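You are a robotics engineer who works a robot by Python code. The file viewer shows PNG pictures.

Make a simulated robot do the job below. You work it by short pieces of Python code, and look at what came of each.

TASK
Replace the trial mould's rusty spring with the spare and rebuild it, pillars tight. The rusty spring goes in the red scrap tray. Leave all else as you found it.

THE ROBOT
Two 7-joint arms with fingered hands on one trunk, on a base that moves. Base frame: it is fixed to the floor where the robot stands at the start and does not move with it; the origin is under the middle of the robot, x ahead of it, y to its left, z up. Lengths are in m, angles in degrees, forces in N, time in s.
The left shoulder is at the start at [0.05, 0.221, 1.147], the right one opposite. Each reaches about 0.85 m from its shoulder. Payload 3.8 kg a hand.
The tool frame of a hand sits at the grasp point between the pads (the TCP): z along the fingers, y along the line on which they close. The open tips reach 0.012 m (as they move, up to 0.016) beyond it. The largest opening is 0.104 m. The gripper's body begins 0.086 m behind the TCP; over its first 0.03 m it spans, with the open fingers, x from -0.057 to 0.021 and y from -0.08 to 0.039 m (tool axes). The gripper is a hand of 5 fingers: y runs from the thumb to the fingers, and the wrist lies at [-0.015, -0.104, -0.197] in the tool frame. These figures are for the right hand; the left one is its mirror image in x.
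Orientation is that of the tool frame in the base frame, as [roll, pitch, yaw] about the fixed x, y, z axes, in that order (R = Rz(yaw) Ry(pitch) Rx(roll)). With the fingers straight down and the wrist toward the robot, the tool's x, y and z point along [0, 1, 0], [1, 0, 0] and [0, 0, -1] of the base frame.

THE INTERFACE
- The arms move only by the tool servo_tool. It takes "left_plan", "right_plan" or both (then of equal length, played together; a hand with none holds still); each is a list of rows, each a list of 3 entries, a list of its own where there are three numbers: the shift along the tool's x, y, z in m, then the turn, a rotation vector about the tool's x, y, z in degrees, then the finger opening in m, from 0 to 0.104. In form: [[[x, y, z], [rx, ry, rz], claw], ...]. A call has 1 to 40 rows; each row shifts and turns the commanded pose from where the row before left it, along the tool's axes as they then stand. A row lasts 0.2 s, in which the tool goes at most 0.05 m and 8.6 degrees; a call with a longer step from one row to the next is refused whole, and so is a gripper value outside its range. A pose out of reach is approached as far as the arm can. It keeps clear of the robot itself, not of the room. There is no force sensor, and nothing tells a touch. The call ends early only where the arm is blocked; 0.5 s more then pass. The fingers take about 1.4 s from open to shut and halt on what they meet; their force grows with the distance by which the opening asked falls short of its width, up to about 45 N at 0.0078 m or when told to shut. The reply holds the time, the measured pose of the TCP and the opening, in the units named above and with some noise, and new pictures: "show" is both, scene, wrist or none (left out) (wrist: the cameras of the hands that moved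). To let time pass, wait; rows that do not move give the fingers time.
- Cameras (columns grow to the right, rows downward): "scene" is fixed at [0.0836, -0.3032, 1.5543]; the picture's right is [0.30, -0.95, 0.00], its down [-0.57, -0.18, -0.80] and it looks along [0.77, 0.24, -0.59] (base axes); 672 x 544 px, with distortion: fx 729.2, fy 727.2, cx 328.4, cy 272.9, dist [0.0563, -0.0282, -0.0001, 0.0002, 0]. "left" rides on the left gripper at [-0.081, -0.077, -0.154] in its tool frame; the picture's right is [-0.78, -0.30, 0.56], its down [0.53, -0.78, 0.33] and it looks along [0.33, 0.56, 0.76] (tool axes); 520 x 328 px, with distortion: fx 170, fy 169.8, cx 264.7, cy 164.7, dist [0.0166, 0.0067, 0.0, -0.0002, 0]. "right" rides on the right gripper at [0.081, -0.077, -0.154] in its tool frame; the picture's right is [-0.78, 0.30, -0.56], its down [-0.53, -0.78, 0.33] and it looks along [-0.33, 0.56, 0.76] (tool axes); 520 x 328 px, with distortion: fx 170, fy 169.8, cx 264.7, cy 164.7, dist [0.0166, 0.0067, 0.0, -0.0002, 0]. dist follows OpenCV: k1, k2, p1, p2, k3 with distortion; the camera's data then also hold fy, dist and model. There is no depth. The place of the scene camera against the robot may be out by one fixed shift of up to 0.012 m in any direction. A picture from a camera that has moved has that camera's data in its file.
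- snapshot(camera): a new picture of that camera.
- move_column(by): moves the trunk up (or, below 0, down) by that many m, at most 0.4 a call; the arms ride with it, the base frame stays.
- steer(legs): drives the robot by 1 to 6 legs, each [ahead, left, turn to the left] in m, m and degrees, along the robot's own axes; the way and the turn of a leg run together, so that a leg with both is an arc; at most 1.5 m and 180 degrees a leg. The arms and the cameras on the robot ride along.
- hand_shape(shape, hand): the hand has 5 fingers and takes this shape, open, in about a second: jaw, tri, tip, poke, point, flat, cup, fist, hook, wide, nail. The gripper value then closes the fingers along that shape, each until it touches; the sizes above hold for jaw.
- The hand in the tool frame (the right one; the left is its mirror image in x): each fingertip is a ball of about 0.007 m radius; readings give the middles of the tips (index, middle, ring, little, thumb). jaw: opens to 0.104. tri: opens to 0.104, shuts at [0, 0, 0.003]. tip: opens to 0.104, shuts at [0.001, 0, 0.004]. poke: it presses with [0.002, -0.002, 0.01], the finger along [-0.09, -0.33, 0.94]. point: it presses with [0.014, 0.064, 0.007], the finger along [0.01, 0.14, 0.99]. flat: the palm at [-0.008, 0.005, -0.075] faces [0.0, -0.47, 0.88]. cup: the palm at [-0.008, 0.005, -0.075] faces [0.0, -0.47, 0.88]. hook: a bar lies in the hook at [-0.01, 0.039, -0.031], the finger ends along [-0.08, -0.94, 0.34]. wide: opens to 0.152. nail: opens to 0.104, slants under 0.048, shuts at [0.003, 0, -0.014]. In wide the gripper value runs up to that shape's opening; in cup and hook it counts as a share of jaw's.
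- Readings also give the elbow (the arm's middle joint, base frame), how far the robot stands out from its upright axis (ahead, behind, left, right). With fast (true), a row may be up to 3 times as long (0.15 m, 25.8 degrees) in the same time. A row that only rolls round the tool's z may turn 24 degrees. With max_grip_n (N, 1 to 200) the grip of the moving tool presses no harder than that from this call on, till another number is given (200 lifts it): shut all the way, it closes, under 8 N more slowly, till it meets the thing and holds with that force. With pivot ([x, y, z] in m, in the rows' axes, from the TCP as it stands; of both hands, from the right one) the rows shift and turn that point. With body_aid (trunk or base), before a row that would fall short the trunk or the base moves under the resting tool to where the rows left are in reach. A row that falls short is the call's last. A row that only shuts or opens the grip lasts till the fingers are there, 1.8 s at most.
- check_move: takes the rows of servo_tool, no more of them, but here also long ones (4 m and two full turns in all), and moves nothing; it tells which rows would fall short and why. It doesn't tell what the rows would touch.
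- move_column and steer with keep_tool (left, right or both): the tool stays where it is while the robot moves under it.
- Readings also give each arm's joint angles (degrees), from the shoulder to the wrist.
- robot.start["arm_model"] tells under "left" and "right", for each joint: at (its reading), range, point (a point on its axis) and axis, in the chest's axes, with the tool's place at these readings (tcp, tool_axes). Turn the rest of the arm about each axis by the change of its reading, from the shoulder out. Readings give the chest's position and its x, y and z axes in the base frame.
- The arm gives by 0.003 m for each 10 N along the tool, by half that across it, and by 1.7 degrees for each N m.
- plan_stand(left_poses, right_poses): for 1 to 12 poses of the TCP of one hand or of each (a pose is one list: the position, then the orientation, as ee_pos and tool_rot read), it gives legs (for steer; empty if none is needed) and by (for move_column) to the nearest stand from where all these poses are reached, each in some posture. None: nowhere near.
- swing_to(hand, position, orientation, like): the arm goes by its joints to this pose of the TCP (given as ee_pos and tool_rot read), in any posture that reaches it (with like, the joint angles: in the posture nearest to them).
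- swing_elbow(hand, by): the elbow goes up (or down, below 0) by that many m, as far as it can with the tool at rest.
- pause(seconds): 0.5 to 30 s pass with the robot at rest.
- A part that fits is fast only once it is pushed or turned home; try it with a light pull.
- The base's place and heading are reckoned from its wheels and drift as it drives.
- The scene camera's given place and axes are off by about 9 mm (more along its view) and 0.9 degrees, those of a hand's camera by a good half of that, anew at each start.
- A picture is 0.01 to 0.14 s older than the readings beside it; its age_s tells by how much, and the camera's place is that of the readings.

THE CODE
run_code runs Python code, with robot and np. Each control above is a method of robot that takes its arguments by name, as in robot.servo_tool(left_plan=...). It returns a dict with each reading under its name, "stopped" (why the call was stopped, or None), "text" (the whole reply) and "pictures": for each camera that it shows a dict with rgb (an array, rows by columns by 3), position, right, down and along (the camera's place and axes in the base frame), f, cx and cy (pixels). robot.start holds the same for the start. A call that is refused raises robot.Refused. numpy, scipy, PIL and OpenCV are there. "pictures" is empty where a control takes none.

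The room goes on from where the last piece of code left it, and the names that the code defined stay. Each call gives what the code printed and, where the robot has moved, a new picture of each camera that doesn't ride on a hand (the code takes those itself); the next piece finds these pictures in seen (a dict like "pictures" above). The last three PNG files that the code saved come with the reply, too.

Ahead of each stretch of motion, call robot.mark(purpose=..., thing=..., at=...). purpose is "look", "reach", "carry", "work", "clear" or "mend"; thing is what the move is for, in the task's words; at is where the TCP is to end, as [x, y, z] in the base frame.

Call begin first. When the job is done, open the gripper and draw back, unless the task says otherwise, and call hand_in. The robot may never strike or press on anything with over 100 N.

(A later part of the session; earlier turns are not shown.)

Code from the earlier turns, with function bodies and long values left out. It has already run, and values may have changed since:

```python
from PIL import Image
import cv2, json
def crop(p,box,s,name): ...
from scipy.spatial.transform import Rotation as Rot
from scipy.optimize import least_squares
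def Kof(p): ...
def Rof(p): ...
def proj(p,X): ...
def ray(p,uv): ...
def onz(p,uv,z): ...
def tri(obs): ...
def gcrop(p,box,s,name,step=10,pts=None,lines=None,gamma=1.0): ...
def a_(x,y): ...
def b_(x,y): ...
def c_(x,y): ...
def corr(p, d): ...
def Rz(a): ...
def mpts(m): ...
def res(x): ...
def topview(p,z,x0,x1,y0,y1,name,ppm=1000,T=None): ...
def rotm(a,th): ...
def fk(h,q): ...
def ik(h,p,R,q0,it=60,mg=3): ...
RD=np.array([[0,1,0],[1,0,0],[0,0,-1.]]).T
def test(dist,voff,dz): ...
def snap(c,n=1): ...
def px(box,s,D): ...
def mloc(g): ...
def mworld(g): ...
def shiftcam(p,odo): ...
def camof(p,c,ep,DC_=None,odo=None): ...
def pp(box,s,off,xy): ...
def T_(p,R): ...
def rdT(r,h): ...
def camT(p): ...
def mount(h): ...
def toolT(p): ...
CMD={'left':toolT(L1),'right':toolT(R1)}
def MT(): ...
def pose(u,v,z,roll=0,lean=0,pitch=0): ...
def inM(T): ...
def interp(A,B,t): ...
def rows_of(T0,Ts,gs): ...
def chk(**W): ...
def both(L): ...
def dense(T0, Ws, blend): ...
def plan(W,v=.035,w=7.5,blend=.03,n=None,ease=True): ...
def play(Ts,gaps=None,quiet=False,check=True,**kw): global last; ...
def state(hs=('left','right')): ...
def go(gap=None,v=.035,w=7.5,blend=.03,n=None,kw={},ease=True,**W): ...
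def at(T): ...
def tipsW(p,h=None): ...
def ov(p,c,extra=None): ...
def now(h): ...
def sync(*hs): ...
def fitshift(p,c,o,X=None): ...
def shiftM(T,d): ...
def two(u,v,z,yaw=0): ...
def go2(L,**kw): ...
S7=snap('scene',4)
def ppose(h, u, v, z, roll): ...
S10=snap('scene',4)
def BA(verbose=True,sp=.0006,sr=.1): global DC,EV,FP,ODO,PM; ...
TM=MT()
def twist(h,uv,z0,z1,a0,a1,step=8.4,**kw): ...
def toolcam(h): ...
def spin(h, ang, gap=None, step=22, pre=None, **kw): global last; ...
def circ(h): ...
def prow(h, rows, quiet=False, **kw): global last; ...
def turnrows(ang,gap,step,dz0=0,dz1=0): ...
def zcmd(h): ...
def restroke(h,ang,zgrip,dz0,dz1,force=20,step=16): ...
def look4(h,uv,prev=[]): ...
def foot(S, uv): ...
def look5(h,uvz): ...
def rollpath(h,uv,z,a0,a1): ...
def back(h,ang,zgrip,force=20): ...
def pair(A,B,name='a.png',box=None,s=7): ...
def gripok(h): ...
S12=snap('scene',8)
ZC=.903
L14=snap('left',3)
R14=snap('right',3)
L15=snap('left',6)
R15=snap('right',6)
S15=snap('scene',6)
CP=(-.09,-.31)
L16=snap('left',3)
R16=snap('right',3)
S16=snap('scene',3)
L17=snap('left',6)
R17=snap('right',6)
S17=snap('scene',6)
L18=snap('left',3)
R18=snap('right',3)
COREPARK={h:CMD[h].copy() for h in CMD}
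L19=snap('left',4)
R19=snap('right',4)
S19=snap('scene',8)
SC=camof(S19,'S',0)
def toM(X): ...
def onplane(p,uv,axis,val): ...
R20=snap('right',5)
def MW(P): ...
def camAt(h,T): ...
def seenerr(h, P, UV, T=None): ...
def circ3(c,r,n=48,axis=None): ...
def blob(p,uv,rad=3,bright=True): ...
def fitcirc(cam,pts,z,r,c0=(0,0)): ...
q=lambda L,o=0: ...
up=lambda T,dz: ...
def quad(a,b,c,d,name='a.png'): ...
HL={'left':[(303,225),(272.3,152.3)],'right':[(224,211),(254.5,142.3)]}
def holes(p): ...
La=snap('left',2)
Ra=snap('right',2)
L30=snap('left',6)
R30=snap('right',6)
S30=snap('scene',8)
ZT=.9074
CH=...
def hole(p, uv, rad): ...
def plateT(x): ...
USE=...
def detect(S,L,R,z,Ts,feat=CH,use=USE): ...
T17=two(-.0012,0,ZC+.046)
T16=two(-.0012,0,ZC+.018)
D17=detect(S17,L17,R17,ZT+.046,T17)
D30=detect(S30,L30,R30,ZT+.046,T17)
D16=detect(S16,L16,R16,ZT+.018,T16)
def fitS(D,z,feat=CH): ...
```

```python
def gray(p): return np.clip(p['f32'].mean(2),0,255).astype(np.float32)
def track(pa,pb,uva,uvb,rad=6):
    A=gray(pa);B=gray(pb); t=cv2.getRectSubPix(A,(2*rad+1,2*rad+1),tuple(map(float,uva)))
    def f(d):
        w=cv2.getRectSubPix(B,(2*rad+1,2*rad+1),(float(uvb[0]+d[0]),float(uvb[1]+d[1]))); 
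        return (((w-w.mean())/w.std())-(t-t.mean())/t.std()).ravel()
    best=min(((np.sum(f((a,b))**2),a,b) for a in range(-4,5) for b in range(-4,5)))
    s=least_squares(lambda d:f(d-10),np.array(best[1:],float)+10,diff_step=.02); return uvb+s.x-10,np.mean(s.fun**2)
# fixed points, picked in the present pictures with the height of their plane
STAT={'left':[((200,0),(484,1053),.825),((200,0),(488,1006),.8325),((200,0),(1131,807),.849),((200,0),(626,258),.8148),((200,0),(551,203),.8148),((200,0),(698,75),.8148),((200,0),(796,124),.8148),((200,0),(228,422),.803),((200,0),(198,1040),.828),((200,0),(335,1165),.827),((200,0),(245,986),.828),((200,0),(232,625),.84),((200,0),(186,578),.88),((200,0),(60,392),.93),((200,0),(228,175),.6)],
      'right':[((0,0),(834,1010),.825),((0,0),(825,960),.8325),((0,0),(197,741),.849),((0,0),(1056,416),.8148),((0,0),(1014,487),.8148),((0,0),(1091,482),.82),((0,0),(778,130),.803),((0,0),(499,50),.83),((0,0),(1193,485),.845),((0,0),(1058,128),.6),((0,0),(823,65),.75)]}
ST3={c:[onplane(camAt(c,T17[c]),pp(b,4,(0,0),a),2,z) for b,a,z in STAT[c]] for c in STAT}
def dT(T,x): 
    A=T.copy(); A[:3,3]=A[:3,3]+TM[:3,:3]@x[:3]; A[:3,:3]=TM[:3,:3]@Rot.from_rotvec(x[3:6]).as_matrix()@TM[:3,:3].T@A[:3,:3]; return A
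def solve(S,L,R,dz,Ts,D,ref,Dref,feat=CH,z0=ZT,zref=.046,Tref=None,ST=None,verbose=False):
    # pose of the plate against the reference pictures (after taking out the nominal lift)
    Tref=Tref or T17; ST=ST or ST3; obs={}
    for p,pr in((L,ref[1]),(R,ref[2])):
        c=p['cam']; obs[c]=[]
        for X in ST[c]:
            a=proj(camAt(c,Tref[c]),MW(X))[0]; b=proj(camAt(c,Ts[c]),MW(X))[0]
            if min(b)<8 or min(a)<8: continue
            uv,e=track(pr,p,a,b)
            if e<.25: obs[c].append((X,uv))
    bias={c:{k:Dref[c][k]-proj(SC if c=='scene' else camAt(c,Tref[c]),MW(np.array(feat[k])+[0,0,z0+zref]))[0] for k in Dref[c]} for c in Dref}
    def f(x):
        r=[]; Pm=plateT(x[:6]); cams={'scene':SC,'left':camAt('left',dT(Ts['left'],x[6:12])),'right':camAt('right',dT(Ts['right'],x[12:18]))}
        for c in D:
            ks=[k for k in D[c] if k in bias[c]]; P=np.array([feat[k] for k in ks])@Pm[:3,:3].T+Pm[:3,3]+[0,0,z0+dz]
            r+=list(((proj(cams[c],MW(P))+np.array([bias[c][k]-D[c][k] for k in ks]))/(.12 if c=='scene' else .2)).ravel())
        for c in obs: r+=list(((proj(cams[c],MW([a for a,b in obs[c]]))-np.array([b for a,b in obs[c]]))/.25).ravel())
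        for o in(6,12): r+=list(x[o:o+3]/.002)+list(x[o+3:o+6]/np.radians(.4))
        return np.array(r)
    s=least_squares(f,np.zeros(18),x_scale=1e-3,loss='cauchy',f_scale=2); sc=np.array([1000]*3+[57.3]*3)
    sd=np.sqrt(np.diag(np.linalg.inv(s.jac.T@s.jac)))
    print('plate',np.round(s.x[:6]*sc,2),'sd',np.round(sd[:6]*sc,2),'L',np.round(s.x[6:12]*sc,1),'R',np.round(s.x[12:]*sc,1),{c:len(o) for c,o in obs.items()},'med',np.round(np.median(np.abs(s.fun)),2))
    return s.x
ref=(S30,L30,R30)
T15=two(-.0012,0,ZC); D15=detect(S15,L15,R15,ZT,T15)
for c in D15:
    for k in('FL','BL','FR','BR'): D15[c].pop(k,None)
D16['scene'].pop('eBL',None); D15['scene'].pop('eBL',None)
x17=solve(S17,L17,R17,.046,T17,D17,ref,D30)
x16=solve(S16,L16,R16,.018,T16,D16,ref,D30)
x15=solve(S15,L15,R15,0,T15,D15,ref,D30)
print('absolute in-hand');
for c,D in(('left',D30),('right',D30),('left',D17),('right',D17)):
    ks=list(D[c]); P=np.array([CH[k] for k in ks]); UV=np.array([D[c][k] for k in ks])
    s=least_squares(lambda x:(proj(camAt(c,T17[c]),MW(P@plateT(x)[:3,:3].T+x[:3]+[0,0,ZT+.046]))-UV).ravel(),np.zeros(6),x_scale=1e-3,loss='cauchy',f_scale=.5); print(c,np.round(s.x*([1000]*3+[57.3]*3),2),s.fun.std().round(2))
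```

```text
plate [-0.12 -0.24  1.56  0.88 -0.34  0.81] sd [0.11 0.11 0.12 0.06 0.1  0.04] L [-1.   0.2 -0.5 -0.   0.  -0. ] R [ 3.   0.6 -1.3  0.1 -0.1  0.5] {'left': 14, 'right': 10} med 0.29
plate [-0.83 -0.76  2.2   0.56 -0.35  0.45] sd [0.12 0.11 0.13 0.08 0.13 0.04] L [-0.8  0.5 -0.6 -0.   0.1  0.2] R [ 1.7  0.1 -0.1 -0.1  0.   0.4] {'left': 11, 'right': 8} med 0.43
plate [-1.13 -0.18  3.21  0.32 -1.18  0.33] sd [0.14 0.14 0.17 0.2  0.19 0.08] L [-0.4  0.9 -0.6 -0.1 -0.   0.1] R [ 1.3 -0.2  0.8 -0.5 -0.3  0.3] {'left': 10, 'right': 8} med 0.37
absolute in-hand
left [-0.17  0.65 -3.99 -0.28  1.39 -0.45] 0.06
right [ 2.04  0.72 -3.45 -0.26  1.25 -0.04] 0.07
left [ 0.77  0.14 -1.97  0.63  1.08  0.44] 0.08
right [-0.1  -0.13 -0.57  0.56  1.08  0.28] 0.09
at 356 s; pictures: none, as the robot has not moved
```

```python
def twoc(z,c):
    # both hands, with the plate correction c = (du,dv,rx,ry,rz)
    A=TM@T_([c[0],c[1],z],Rot.from_rotvec(np.radians(c[2:5])).as_matrix())
    return {h:A@T_([0,s*.1135,0],RD) for h,s in(('left',1),('right',-1))}
CC=np.array([-.0012-.0009,-.0003,.3,-1.15,.38])
def playc(zs,c,**kw):
    W=[twoc(z,c) for z in zs]; return play({h:[w[h] for w in W] for h in('left','right')},**kw)
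playc([ZC+.045,ZC+.0425],CC)
def meas(dz):
    S,L,R=snap('scene',6),snap('left',5),snap('right',5); Ts={h:CMD[h].copy() for h in CMD}
    D=detect(S,L,R,ZT+dz-.003,Ts); x=solve(S,L,R,dz,Ts,D,ref,D30)
    print('against the seat (mm, deg):',np.round((x-x15)[:6]*([1000]*3+[57.3]*3),2)); return S,L,R,x
S31,L31,R31,x31=meas(.0425)
gcrop(S31,(170,250,400,440),6,'c.png',gamma=.7)
```

```text
356.5s left cmd [-0.0029  0.1132  0.9461] [ 0.3 -1.2  0.4] err mm [0.9 1.5 1.5] [-0.19  0.29  0.33] gap 0.0192 q [96.5, 52.5, -88.6, 126.5, 52.2, -81.7, 78.0]
356.5s right cmd [-0.0013 -0.1138  0.9449] [ 0.3 -1.2  0.4] err mm [-0.6  0.1  0.3] [ 0.18  0.1  -0.18] gap 0.0215 q [113.5, 51.2, -106.7, 125.9, 57.0, -71.3, 81.6]
plate [-1.06 -0.25  0.77  0.68 -1.07  0.68] sd [0.11 0.11 0.12 0.07 0.11 0.04] L [-0.7  0.   1.4 -0.1  0.2  0.1] R [ 0.6  0.3  0.1  0.  -0.1  0.2] {'left': 15, 'right': 10} med 0.21
against the seat (mm, deg): [ 0.07 -0.06 -2.44  0.36  0.11  0.36]
at 357 s; pictures: scene, c.png
```

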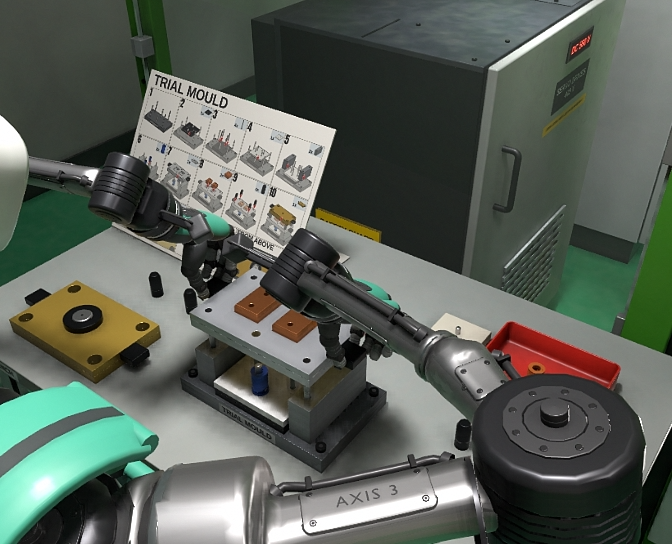

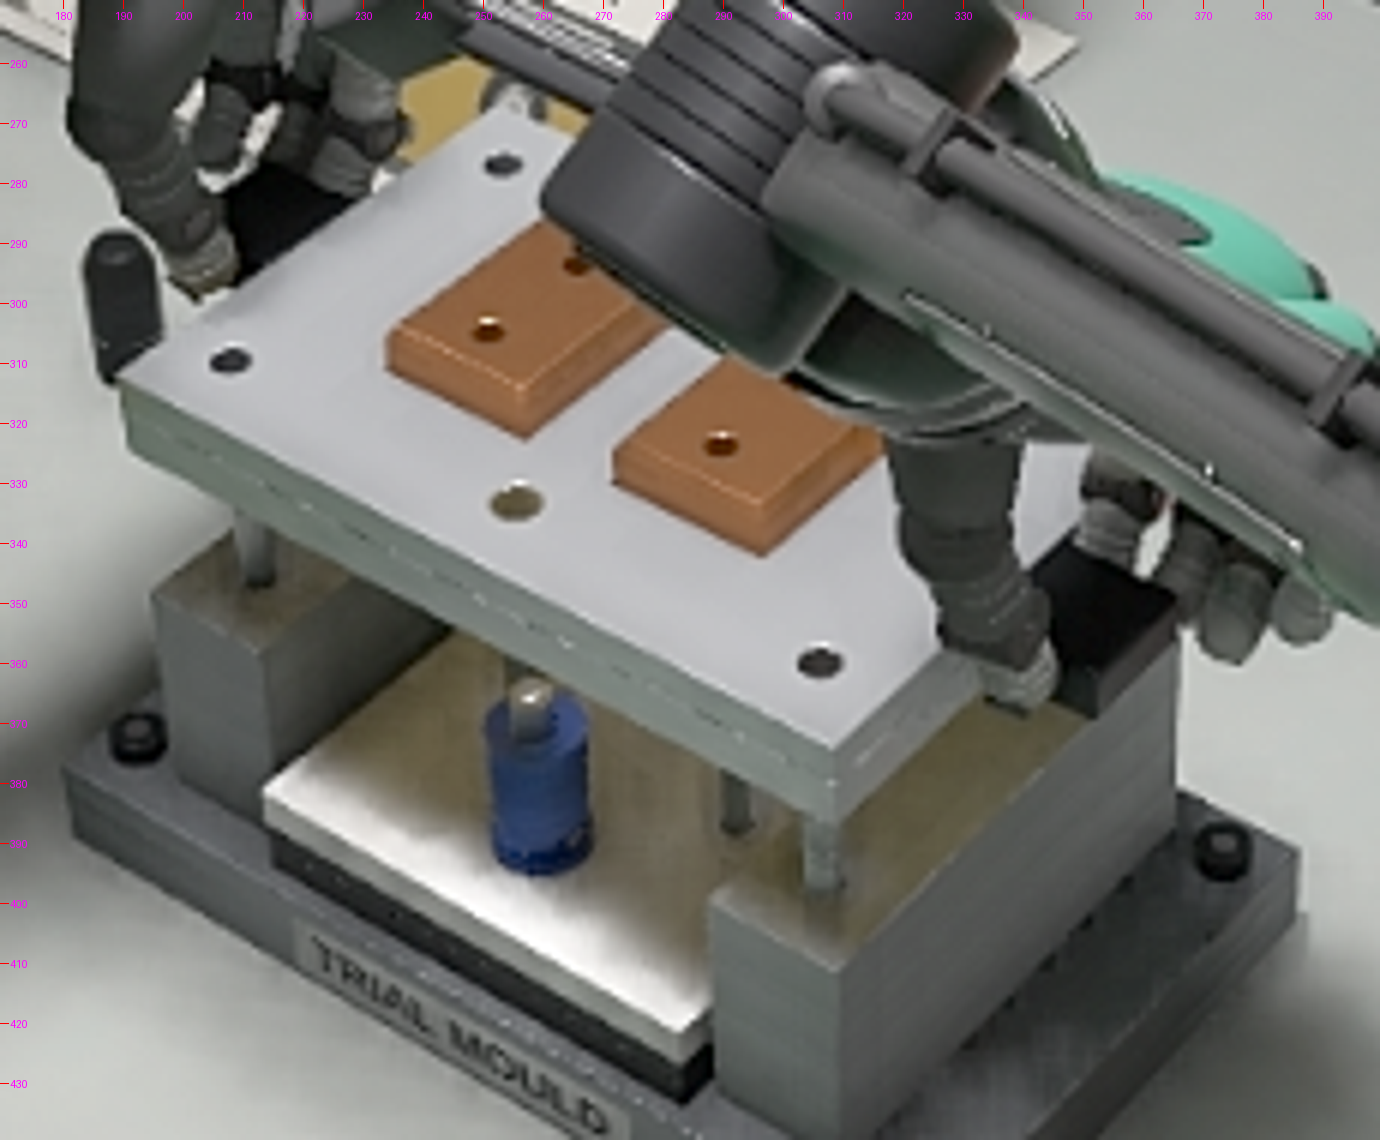

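```python
CC+=np.array([0,0,-.3,-.05,-.28])
playc(ZC+np.array([.0415,.040,.038,.036,.034,.032]),CC)
S32,L32,R32,x32=meas(.032)
gcrop(S32,(170,250,400,440),6,'c.png',gamma=.7)
```

```text
358.0s left cmd [-0.0023  0.1132  0.935 ] [-0.  -1.2  0.1] err mm [0.4 1.4 0.3] [0.04 0.3  0.27] gap 0.0192 q [95.1, 52.6, -89.4, 126.4, 50.3, -80.5, 78.3]
358.0s right cmd [-0.0019 -0.1138  0.935 ] [-0.  -1.2  0.1] err mm [-1.   1.4  0. ] [0.03 0.18 0.01] gap 0.0214 q [112.4, 50.6, -107.3, 125.8, 55.2, -71.3, 82.7]
plate [-1.34  0.31  0.28  0.02 -1.31  0.48] sd [0.13 0.13 0.14 0.07 0.11 0.04] L [-1.   0.5  0.5  0.   0.3  0.1] R [ 0.5  1.4  0.3 -0.   0.   0.3] {'left': 12, 'right': 10} med 0.37
against the seat (mm, deg): [-0.21  0.49 -2.94 -0.3  -0.13  0.15]
at 358 s; pictures: scene, c.png
```

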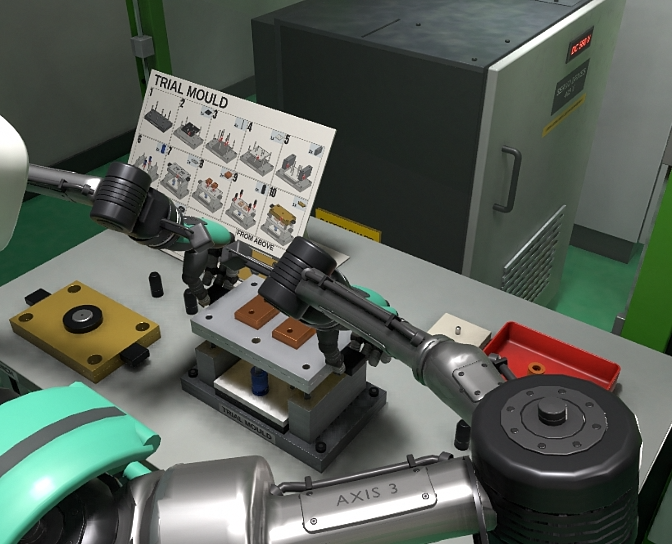

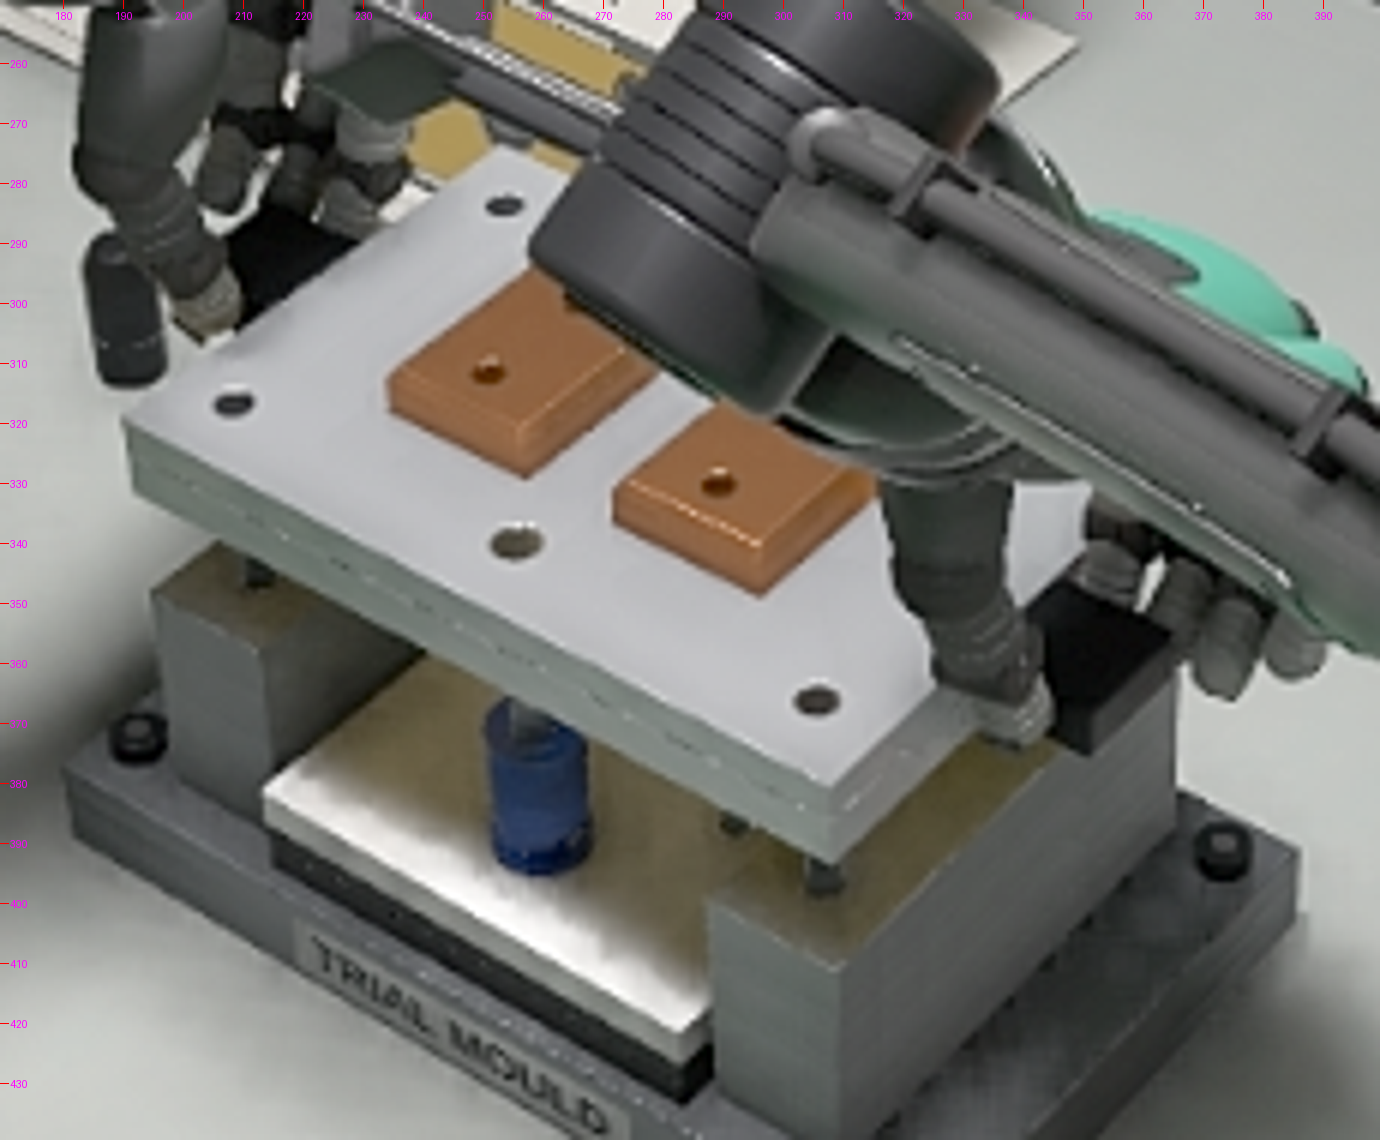

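```python
CC+=np.array([0,-.0003,.15,0,-.05])
playc(ZC+np.array([.030,.027,.024,.021,.018,.015,.013]),CC)
S33,L33,R33,x33=meas(.013)
gcrop(S33,(170,250,400,440),6,'c.png',gamma=.7); gcrop(L33,(200,0,520,300),4,'a.png',gamma=.7)
```

```text
359.9s left cmd [-0.0022  0.1129  0.9163] [ 0.1 -1.2  0. ] err mm [-0.8  0.7 12.7] [ 0.04 -0.74  0.4 ] gap 0.0192 q [94.3, 52.4, -90.8, 126.2, 47.9, -79.4, 79.2]
359.9s right cmd [-0.002  -0.1141  0.9157] [ 0.1 -1.2  0. ] err mm [-2.1  2.  10. ] [ 0.2  -0.57 -0.05] gap 0.0218 q [110.5, 50.6, -107.8, 125.5, 52.4, -70.3, 83.8]
plate [-1.85  0.15 12.39  0.33 -1.51  0.49] sd [0.15 0.15 0.19 0.08 0.13 0.05] L [-1.8  0.4 11.9 -0.  -0.7  0.1] R [ 0.2  1.7 11.1 -0.2 -0.8  0.3] {'left': 11, 'right': 10} med 0.48
against the seat (mm, deg): [-0.72  0.34  9.17  0.01 -0.33  0.16]
at 360 s; pictures: scene, c.png, a.png
```

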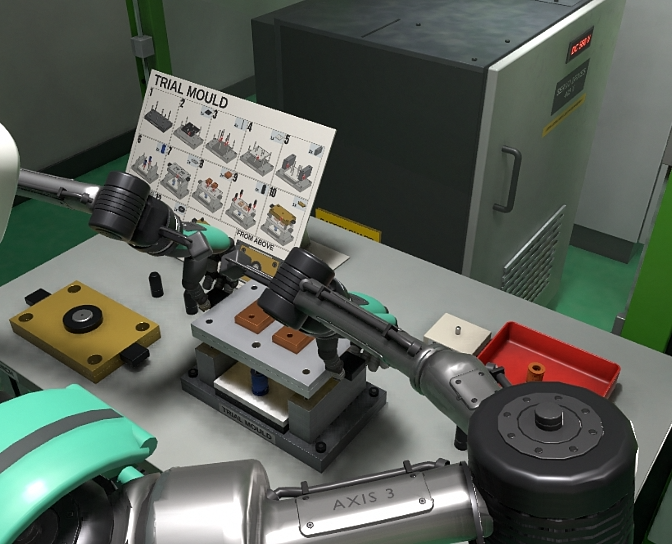

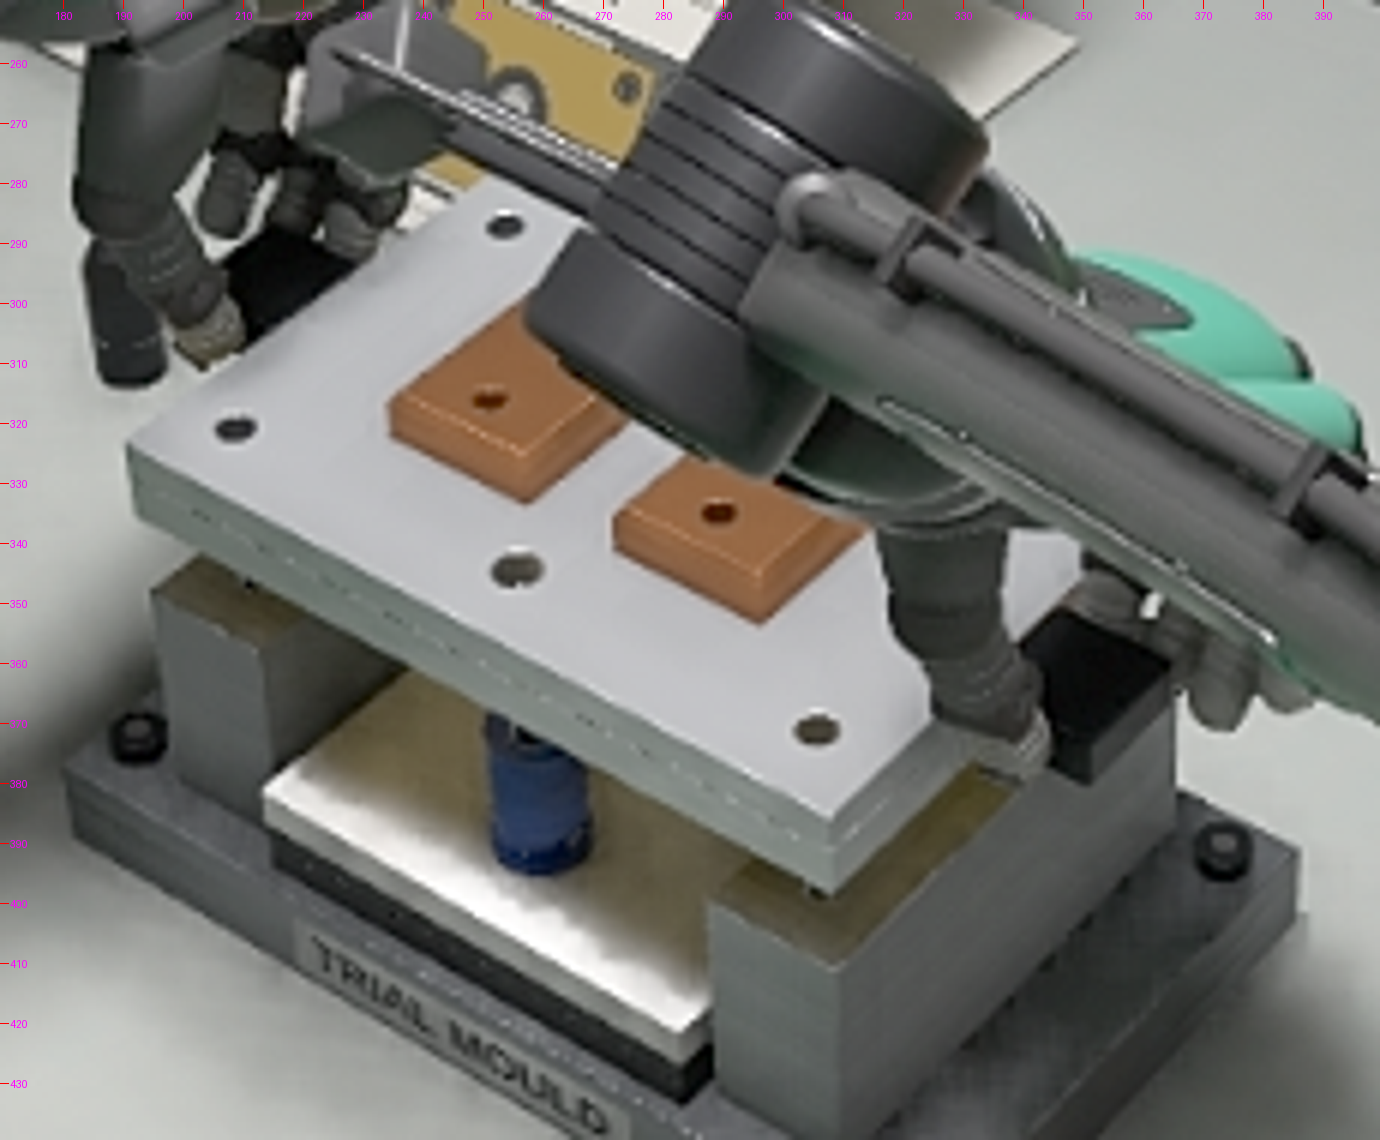

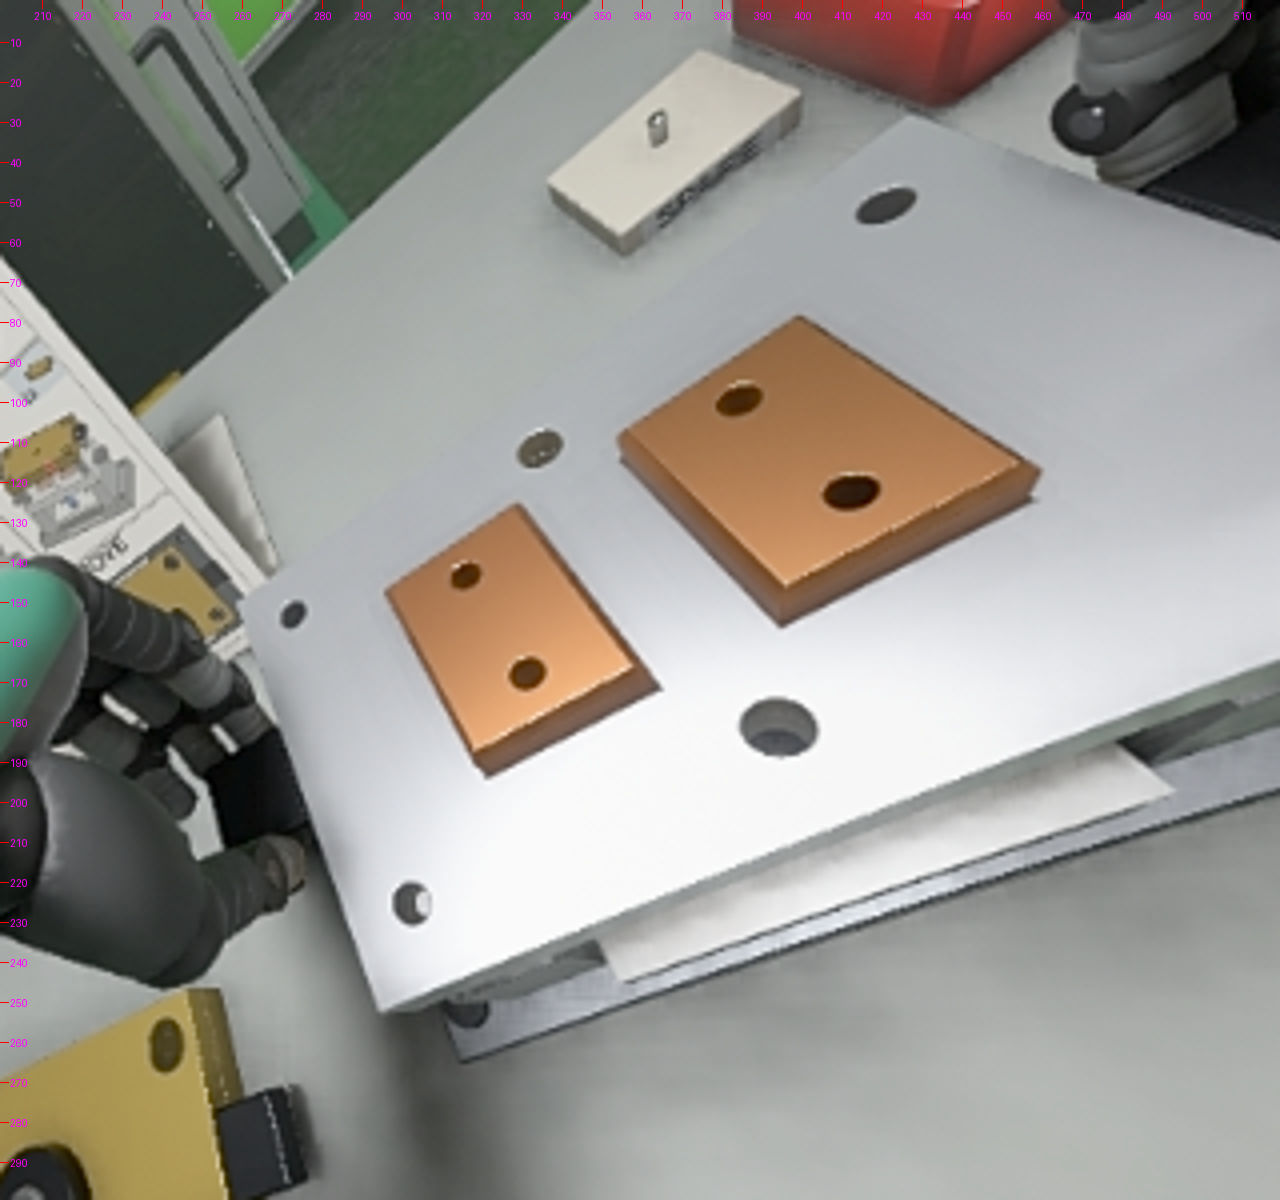

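```python
robot.mark(purpose='mend',thing='core plate (ease off and centre)',at=at(pose(0,-.1135,ZC+.027)))
playc(ZC+np.array([.019,.024]),CC,quiet=True)
CC+=np.array([.0004,-.0002,0,.15,-.1])
playc(ZC+np.array([.027]),CC)
S34,L34,R34,x34=meas(.027)
quad(L33,R33,L34,R34)
```

```text
361.4s left cmd [-0.0016  0.1127  0.9303] [ 0.2 -1.  -0.1] err mm [-0.   1.2  0.8] [ 0.01 -0.    0.59] gap 0.019 q [94.9, 52.3, -90.4, 126.2, 49.3, -80.1, 78.9]
361.4s right cmd [-0.0018 -0.1143  0.9297] [ 0.2 -1.  -0.1] err mm [-1.   1.3 -0.7] [ 0.03  0.09 -0.04] gap 0.0216 q [112.3, 50.5, -108.8, 125.6, 54.2, -70.1, 83.6]
plate [-0.81 -0.69  0.15  0.45 -1.33  0.37] sd [0.13 0.12 0.14 0.08 0.12 0.04] L [-0.7  0.6  0.8  0.1 -0.   0.3] R [ 1.1  1.  -0.1 -0.   0.   0.3] {'left': 12, 'right': 10} med 0.37
against the seat (mm, deg): [ 0.32 -0.5  -3.07  0.13 -0.15  0.04]
at 361 s; pictures: scene, a.png
```

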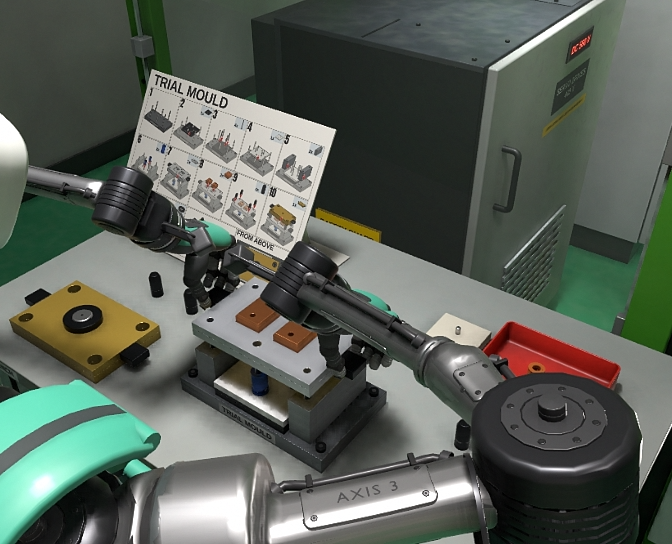

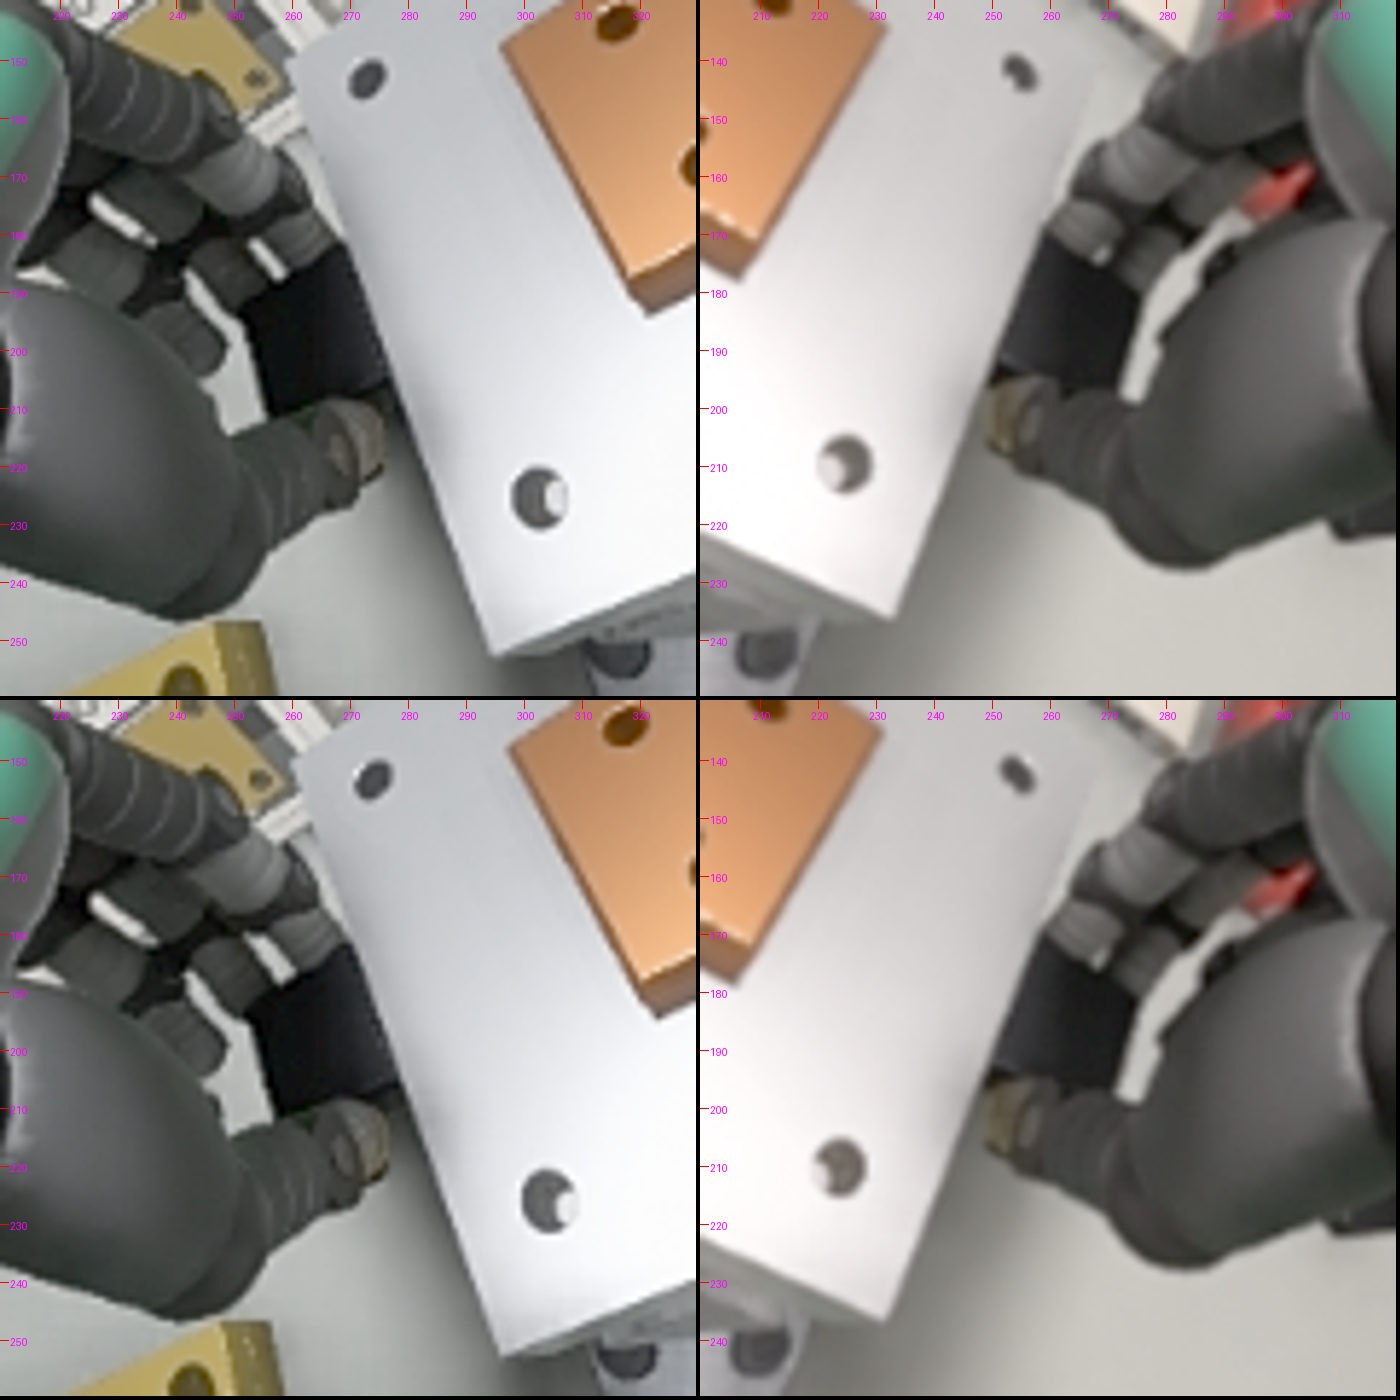

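```python
robot.mark(purpose='carry',thing='core plate, down onto its seat',at=at(pose(0,-.1135,ZC+.002)))
CC+=np.array([0,.0001,0,.05,0])
playc(ZC+np.array([.0255,.024,.0225]),CC)
S35,L35,R35,x35=meas(.0225)
```

```text
362.5s left cmd [-0.0016  0.1128  0.9258] [ 0.2 -1.  -0.1] err mm [0.4 1.8 1.1] [ 0.05 -0.05  0.53] gap 0.0191 q [94.5, 52.3, -90.6, 126.0, 48.7, -79.7, 78.9]
362.5s right cmd [-0.0018 -0.1142  0.9252] [ 0.2 -1.  -0.1] err mm [-0.9  2.1  2.9] [ 0.2  -0.09  0.02] gap 0.0216 q [112.0, 50.3, -108.8, 125.5, 53.9, -70.1, 83.8]
plate [-0.8  -0.11  2.41 -0.17 -1.28  0.4 ] sd [0.13 0.12 0.14 0.08 0.12 0.04] L [-0.8  0.9  1.8  0.  -0.1  0.3] R [ 1.   1.6  3.  -0.1 -0.2  0.3] {'left': 12, 'right': 10} med 0.46
against the seat (mm, deg): [ 0.33  0.07 -0.8  -0.5  -0.1   0.07]
at 362 s; pictures: scene
```

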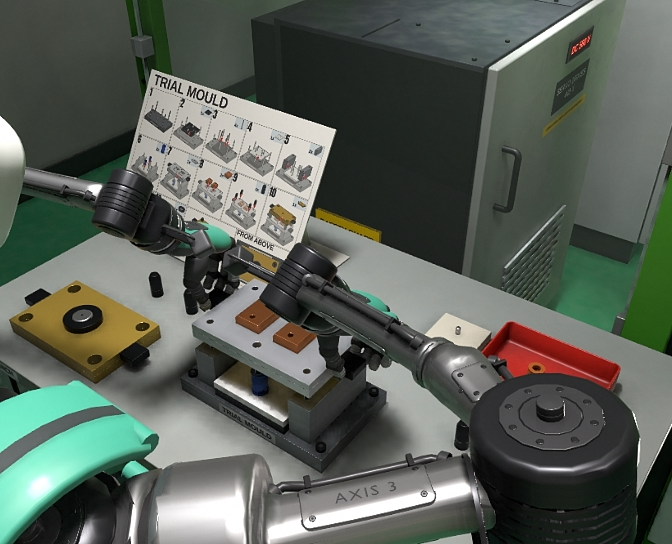

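```python
def shiftS(Sa,Sb,pts,z):
    # planar move of the plate between two scene pictures
    P=[];UV=[]
    for X in pts:
        a=proj(SC,MW(np.array(X)+[0,0,z]))[0]; uv,e=track(Sa,Sb,a,a,5)
        if e<.15: P.append(X); UV.append(uv)
    P=np.array(P); s=least_squares(lambda x:(proj(SC,MW(P@Rz(x[2]).T+[x[0],x[1],z]))-UV).ravel(),[0,0,0],x_scale=[.001,.001,.1],loss='cauchy',f_scale=.15)
    return np.round(s.x*[1000,1000,1],2),len(P),s.fun.std().round(2)
PTS=[(-.0625,.0974,0),(-.0625,-.0974,0),(-.044,0,0),(-.015,.032,.0115),(-.015,-.032,.0115),(-.03,.052,0),(-.03,.012,0),(-.03,-.012,0),(-.03,-.052,0),(.03,.052,.0115),(.044,0,0),(-.015,-.1267,0),(.015,.1267,0),(.0625,-.0974,0)]
print('S10->S12',shiftS(S10,S12,PTS,ZT)); print('S12->S15',shiftS(S12,S15,PTS,ZT)); print('S7->S12',shiftS(S7,S12,PTS,ZT))
im=Image.new('RGB',(1500,1200))
for i,(a,b) in enumerate(((L14,R14),(L15,R15),(L16,R16),(L33,R33),(L35,R35))):
    im.paste(gcrop(a,(291,214,316,239),12,None,gamma=1.5,step=5),(300*i,0)); im.paste(gcrop(b,(211,198,236,223),12,None,gamma=1.5,step=5),(300*i,300))
im.paste(gcrop(S19,(295,368,320,403),16,None,gamma=.8,step=5),(0,620)); im.paste(gcrop(S19,(336,330,361,365),16,None,gamma=.8,step=5),(400,620)); im.paste(gcrop(R20,(205,88,240,123),16,None,gamma=.8,step=5),(800,620))
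im.save('a.png')
```

```text
S10->S12 (array([ 0.05, -0.06, -0.02]), 9, np.float64(0.07))
S12->S15 (array([0.02, 0.06, 0.06]), 8, np.float64(0.04))
S7->S12 (array([ 0.1 , -0.04, -0.03]), 4, np.float64(0.05))
at 362 s; pictures: a.png
```

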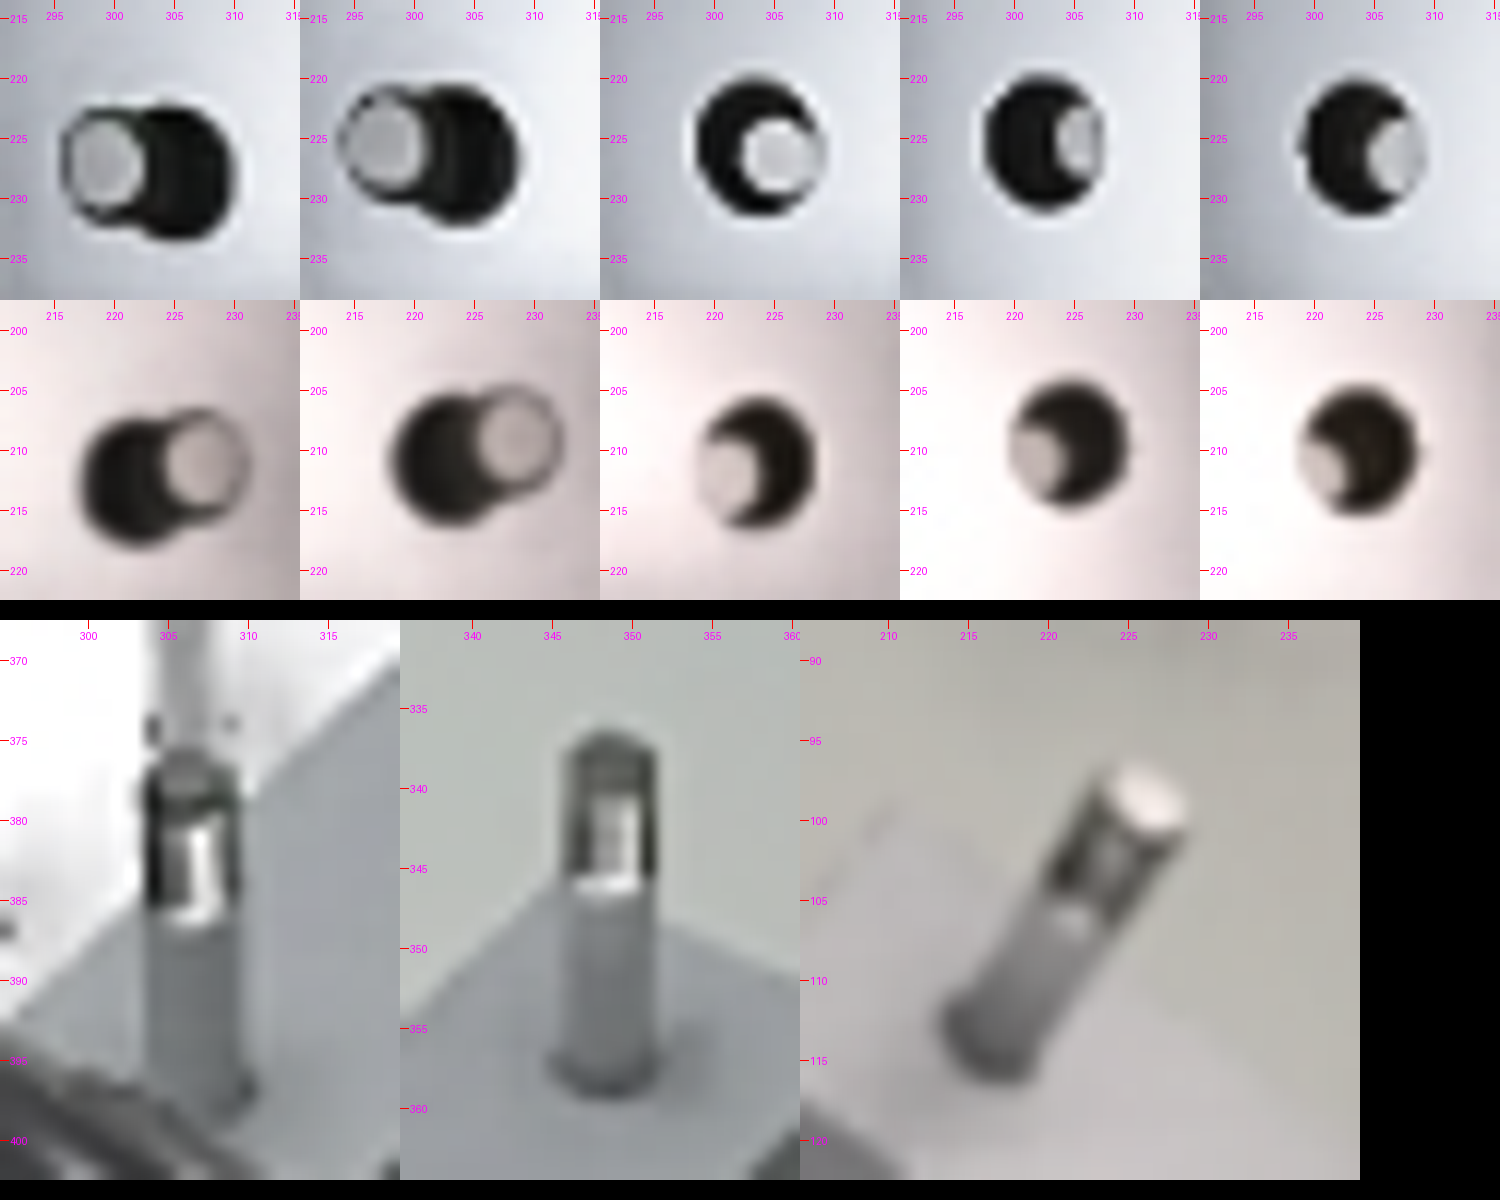

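```python
def playw(L,**kw):
    W=[twoc(ZC+dz,CC+np.array([du*1e-3,dv*1e-3,rx,0,rz])) for dz,du,dv,rx,rz in L]; return play({h:[w[h] for w in W] for h in('left','right')},**kw)
playw([(.023,-.4,0,.1,0),(.023,-.8,.2,.1,-.1),(.023,-.9,-.3,.1,-.1),(.0225,-.5,-.4,.1,0),(.0225,-.4,0,.1,0)])
S36,L36,R36,x36=meas(.0225)
```

```text
364.1s left cmd [-0.002   0.1128  0.926 ] [ 0.3 -1.  -0.1] err mm [-0.2 -0.8  0.7] [-0.07  0.16  0.62] gap 0.0196 q [94.3, 52.4, -90.7, 126.2, 48.7, -79.8, 79.1]
364.1s right cmd [-0.0022 -0.1142  0.925 ] [ 0.3 -1.  -0.1] err mm [-0.9  1.   0.7] [ 0.    0.01 -0.23] gap 0.0212 q [111.8, 50.4, -108.9, 125.6, 53.5, -70.2, 84.1]
plate [-1.66 -0.13 -0.12  0.28 -1.41  0.47] sd [0.13 0.12 0.13 0.08 0.12 0.04] L [-1.2  1.1 -0.1 -0.   0.1  0.4] R [ 0.9  0.9  0.4 -0.2 -0.1  0.1] {'left': 12, 'right': 10} med 0.42
against the seat (mm, deg): [-0.53  0.06 -3.33 -0.04 -0.23  0.14]
at 364 s; pictures: scene
```

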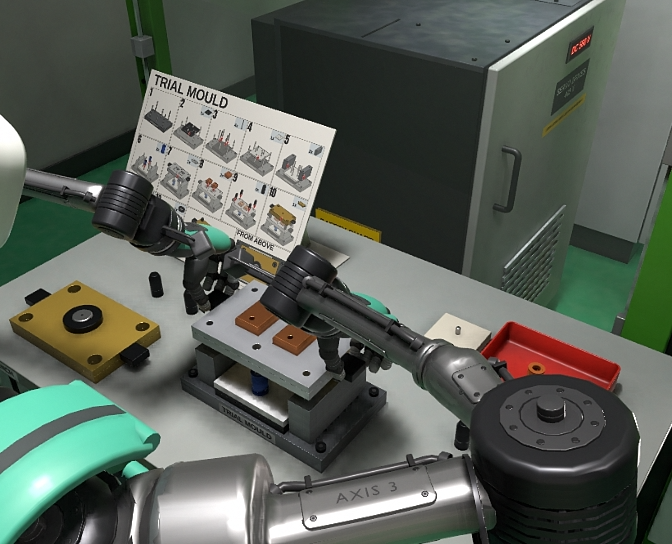

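```python
CC+=np.array([-.0001,0,.1,.05,-.05])
prev=.0225
for dz in(.018,.0135,.009,.005):
    playc(ZC+np.array([(prev+dz)/2,dz]),CC,quiet=True); prev=dz
    Sx,Lx,Rx,xx=meas(dz); e=(xx-x15)[2]*1000
    if e>-1.8: print('held at',dz); break
gcrop(Sx,(170,270,400,440),6,'c.png',gamma=.7); gcrop(Lx,(200,0,520,300),4,'a.png',gamma=.7)
```

```text
plate [-1.2   0.05 -0.02  0.2  -1.49  0.44] sd [0.13 0.13 0.16 0.07 0.12 0.04] L [-1.   1.3 -0.  -0.1  0.1  0.4] R [ 1.1  1.   0.5 -0.2 -0.1  0.2] {'left': 10, 'right': 10} med 0.4
against the seat (mm, deg): [-0.07  0.23 -3.24 -0.12 -0.31  0.12]
plate [-1.44 -0.1   0.65  0.29 -1.47  0.48] sd [0.13 0.13 0.15 0.08 0.12 0.04] L [-1.3  1.1  0.8 -0.   0.   0.4] R [ 1.   0.9  1.2 -0.1 -0.2  0.2] {'left': 10, 'right': 9} med 0.39
against the seat (mm, deg): [-0.31  0.08 -2.56 -0.03 -0.29  0.15]
plate [-1.37 -0.05  1.23  0.61 -2.23  0.33] sd [0.14 0.14 0.21 0.14 0.21 0.05] L [-1.   1.3  1.3 -0.1  0.2 -0. ] R [ 0.8  0.9  1.1 -0.2 -0.2  0.2] {'left': 10, 'right': 9} med 0.66
against the seat (mm, deg): [-0.24  0.14 -1.98  0.29 -1.05  0.  ]
plate [-1.61 -0.21  1.19  0.12 -1.72  0.52] sd [0.14 0.14 0.19 0.17 0.22 0.05] L [-1.2 -0.2  1.5 -0.   0.2 -0.2] R [ 1.1  0.7  1.3 -0.1 -0.3  0.3] {'left': 10, 'right': 9} med 0.64
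against the seat (mm, deg): [-0.48 -0.02 -2.03 -0.2  -0.55  0.2 ]
at 368 s; pictures: scene, c.png, a.png
```

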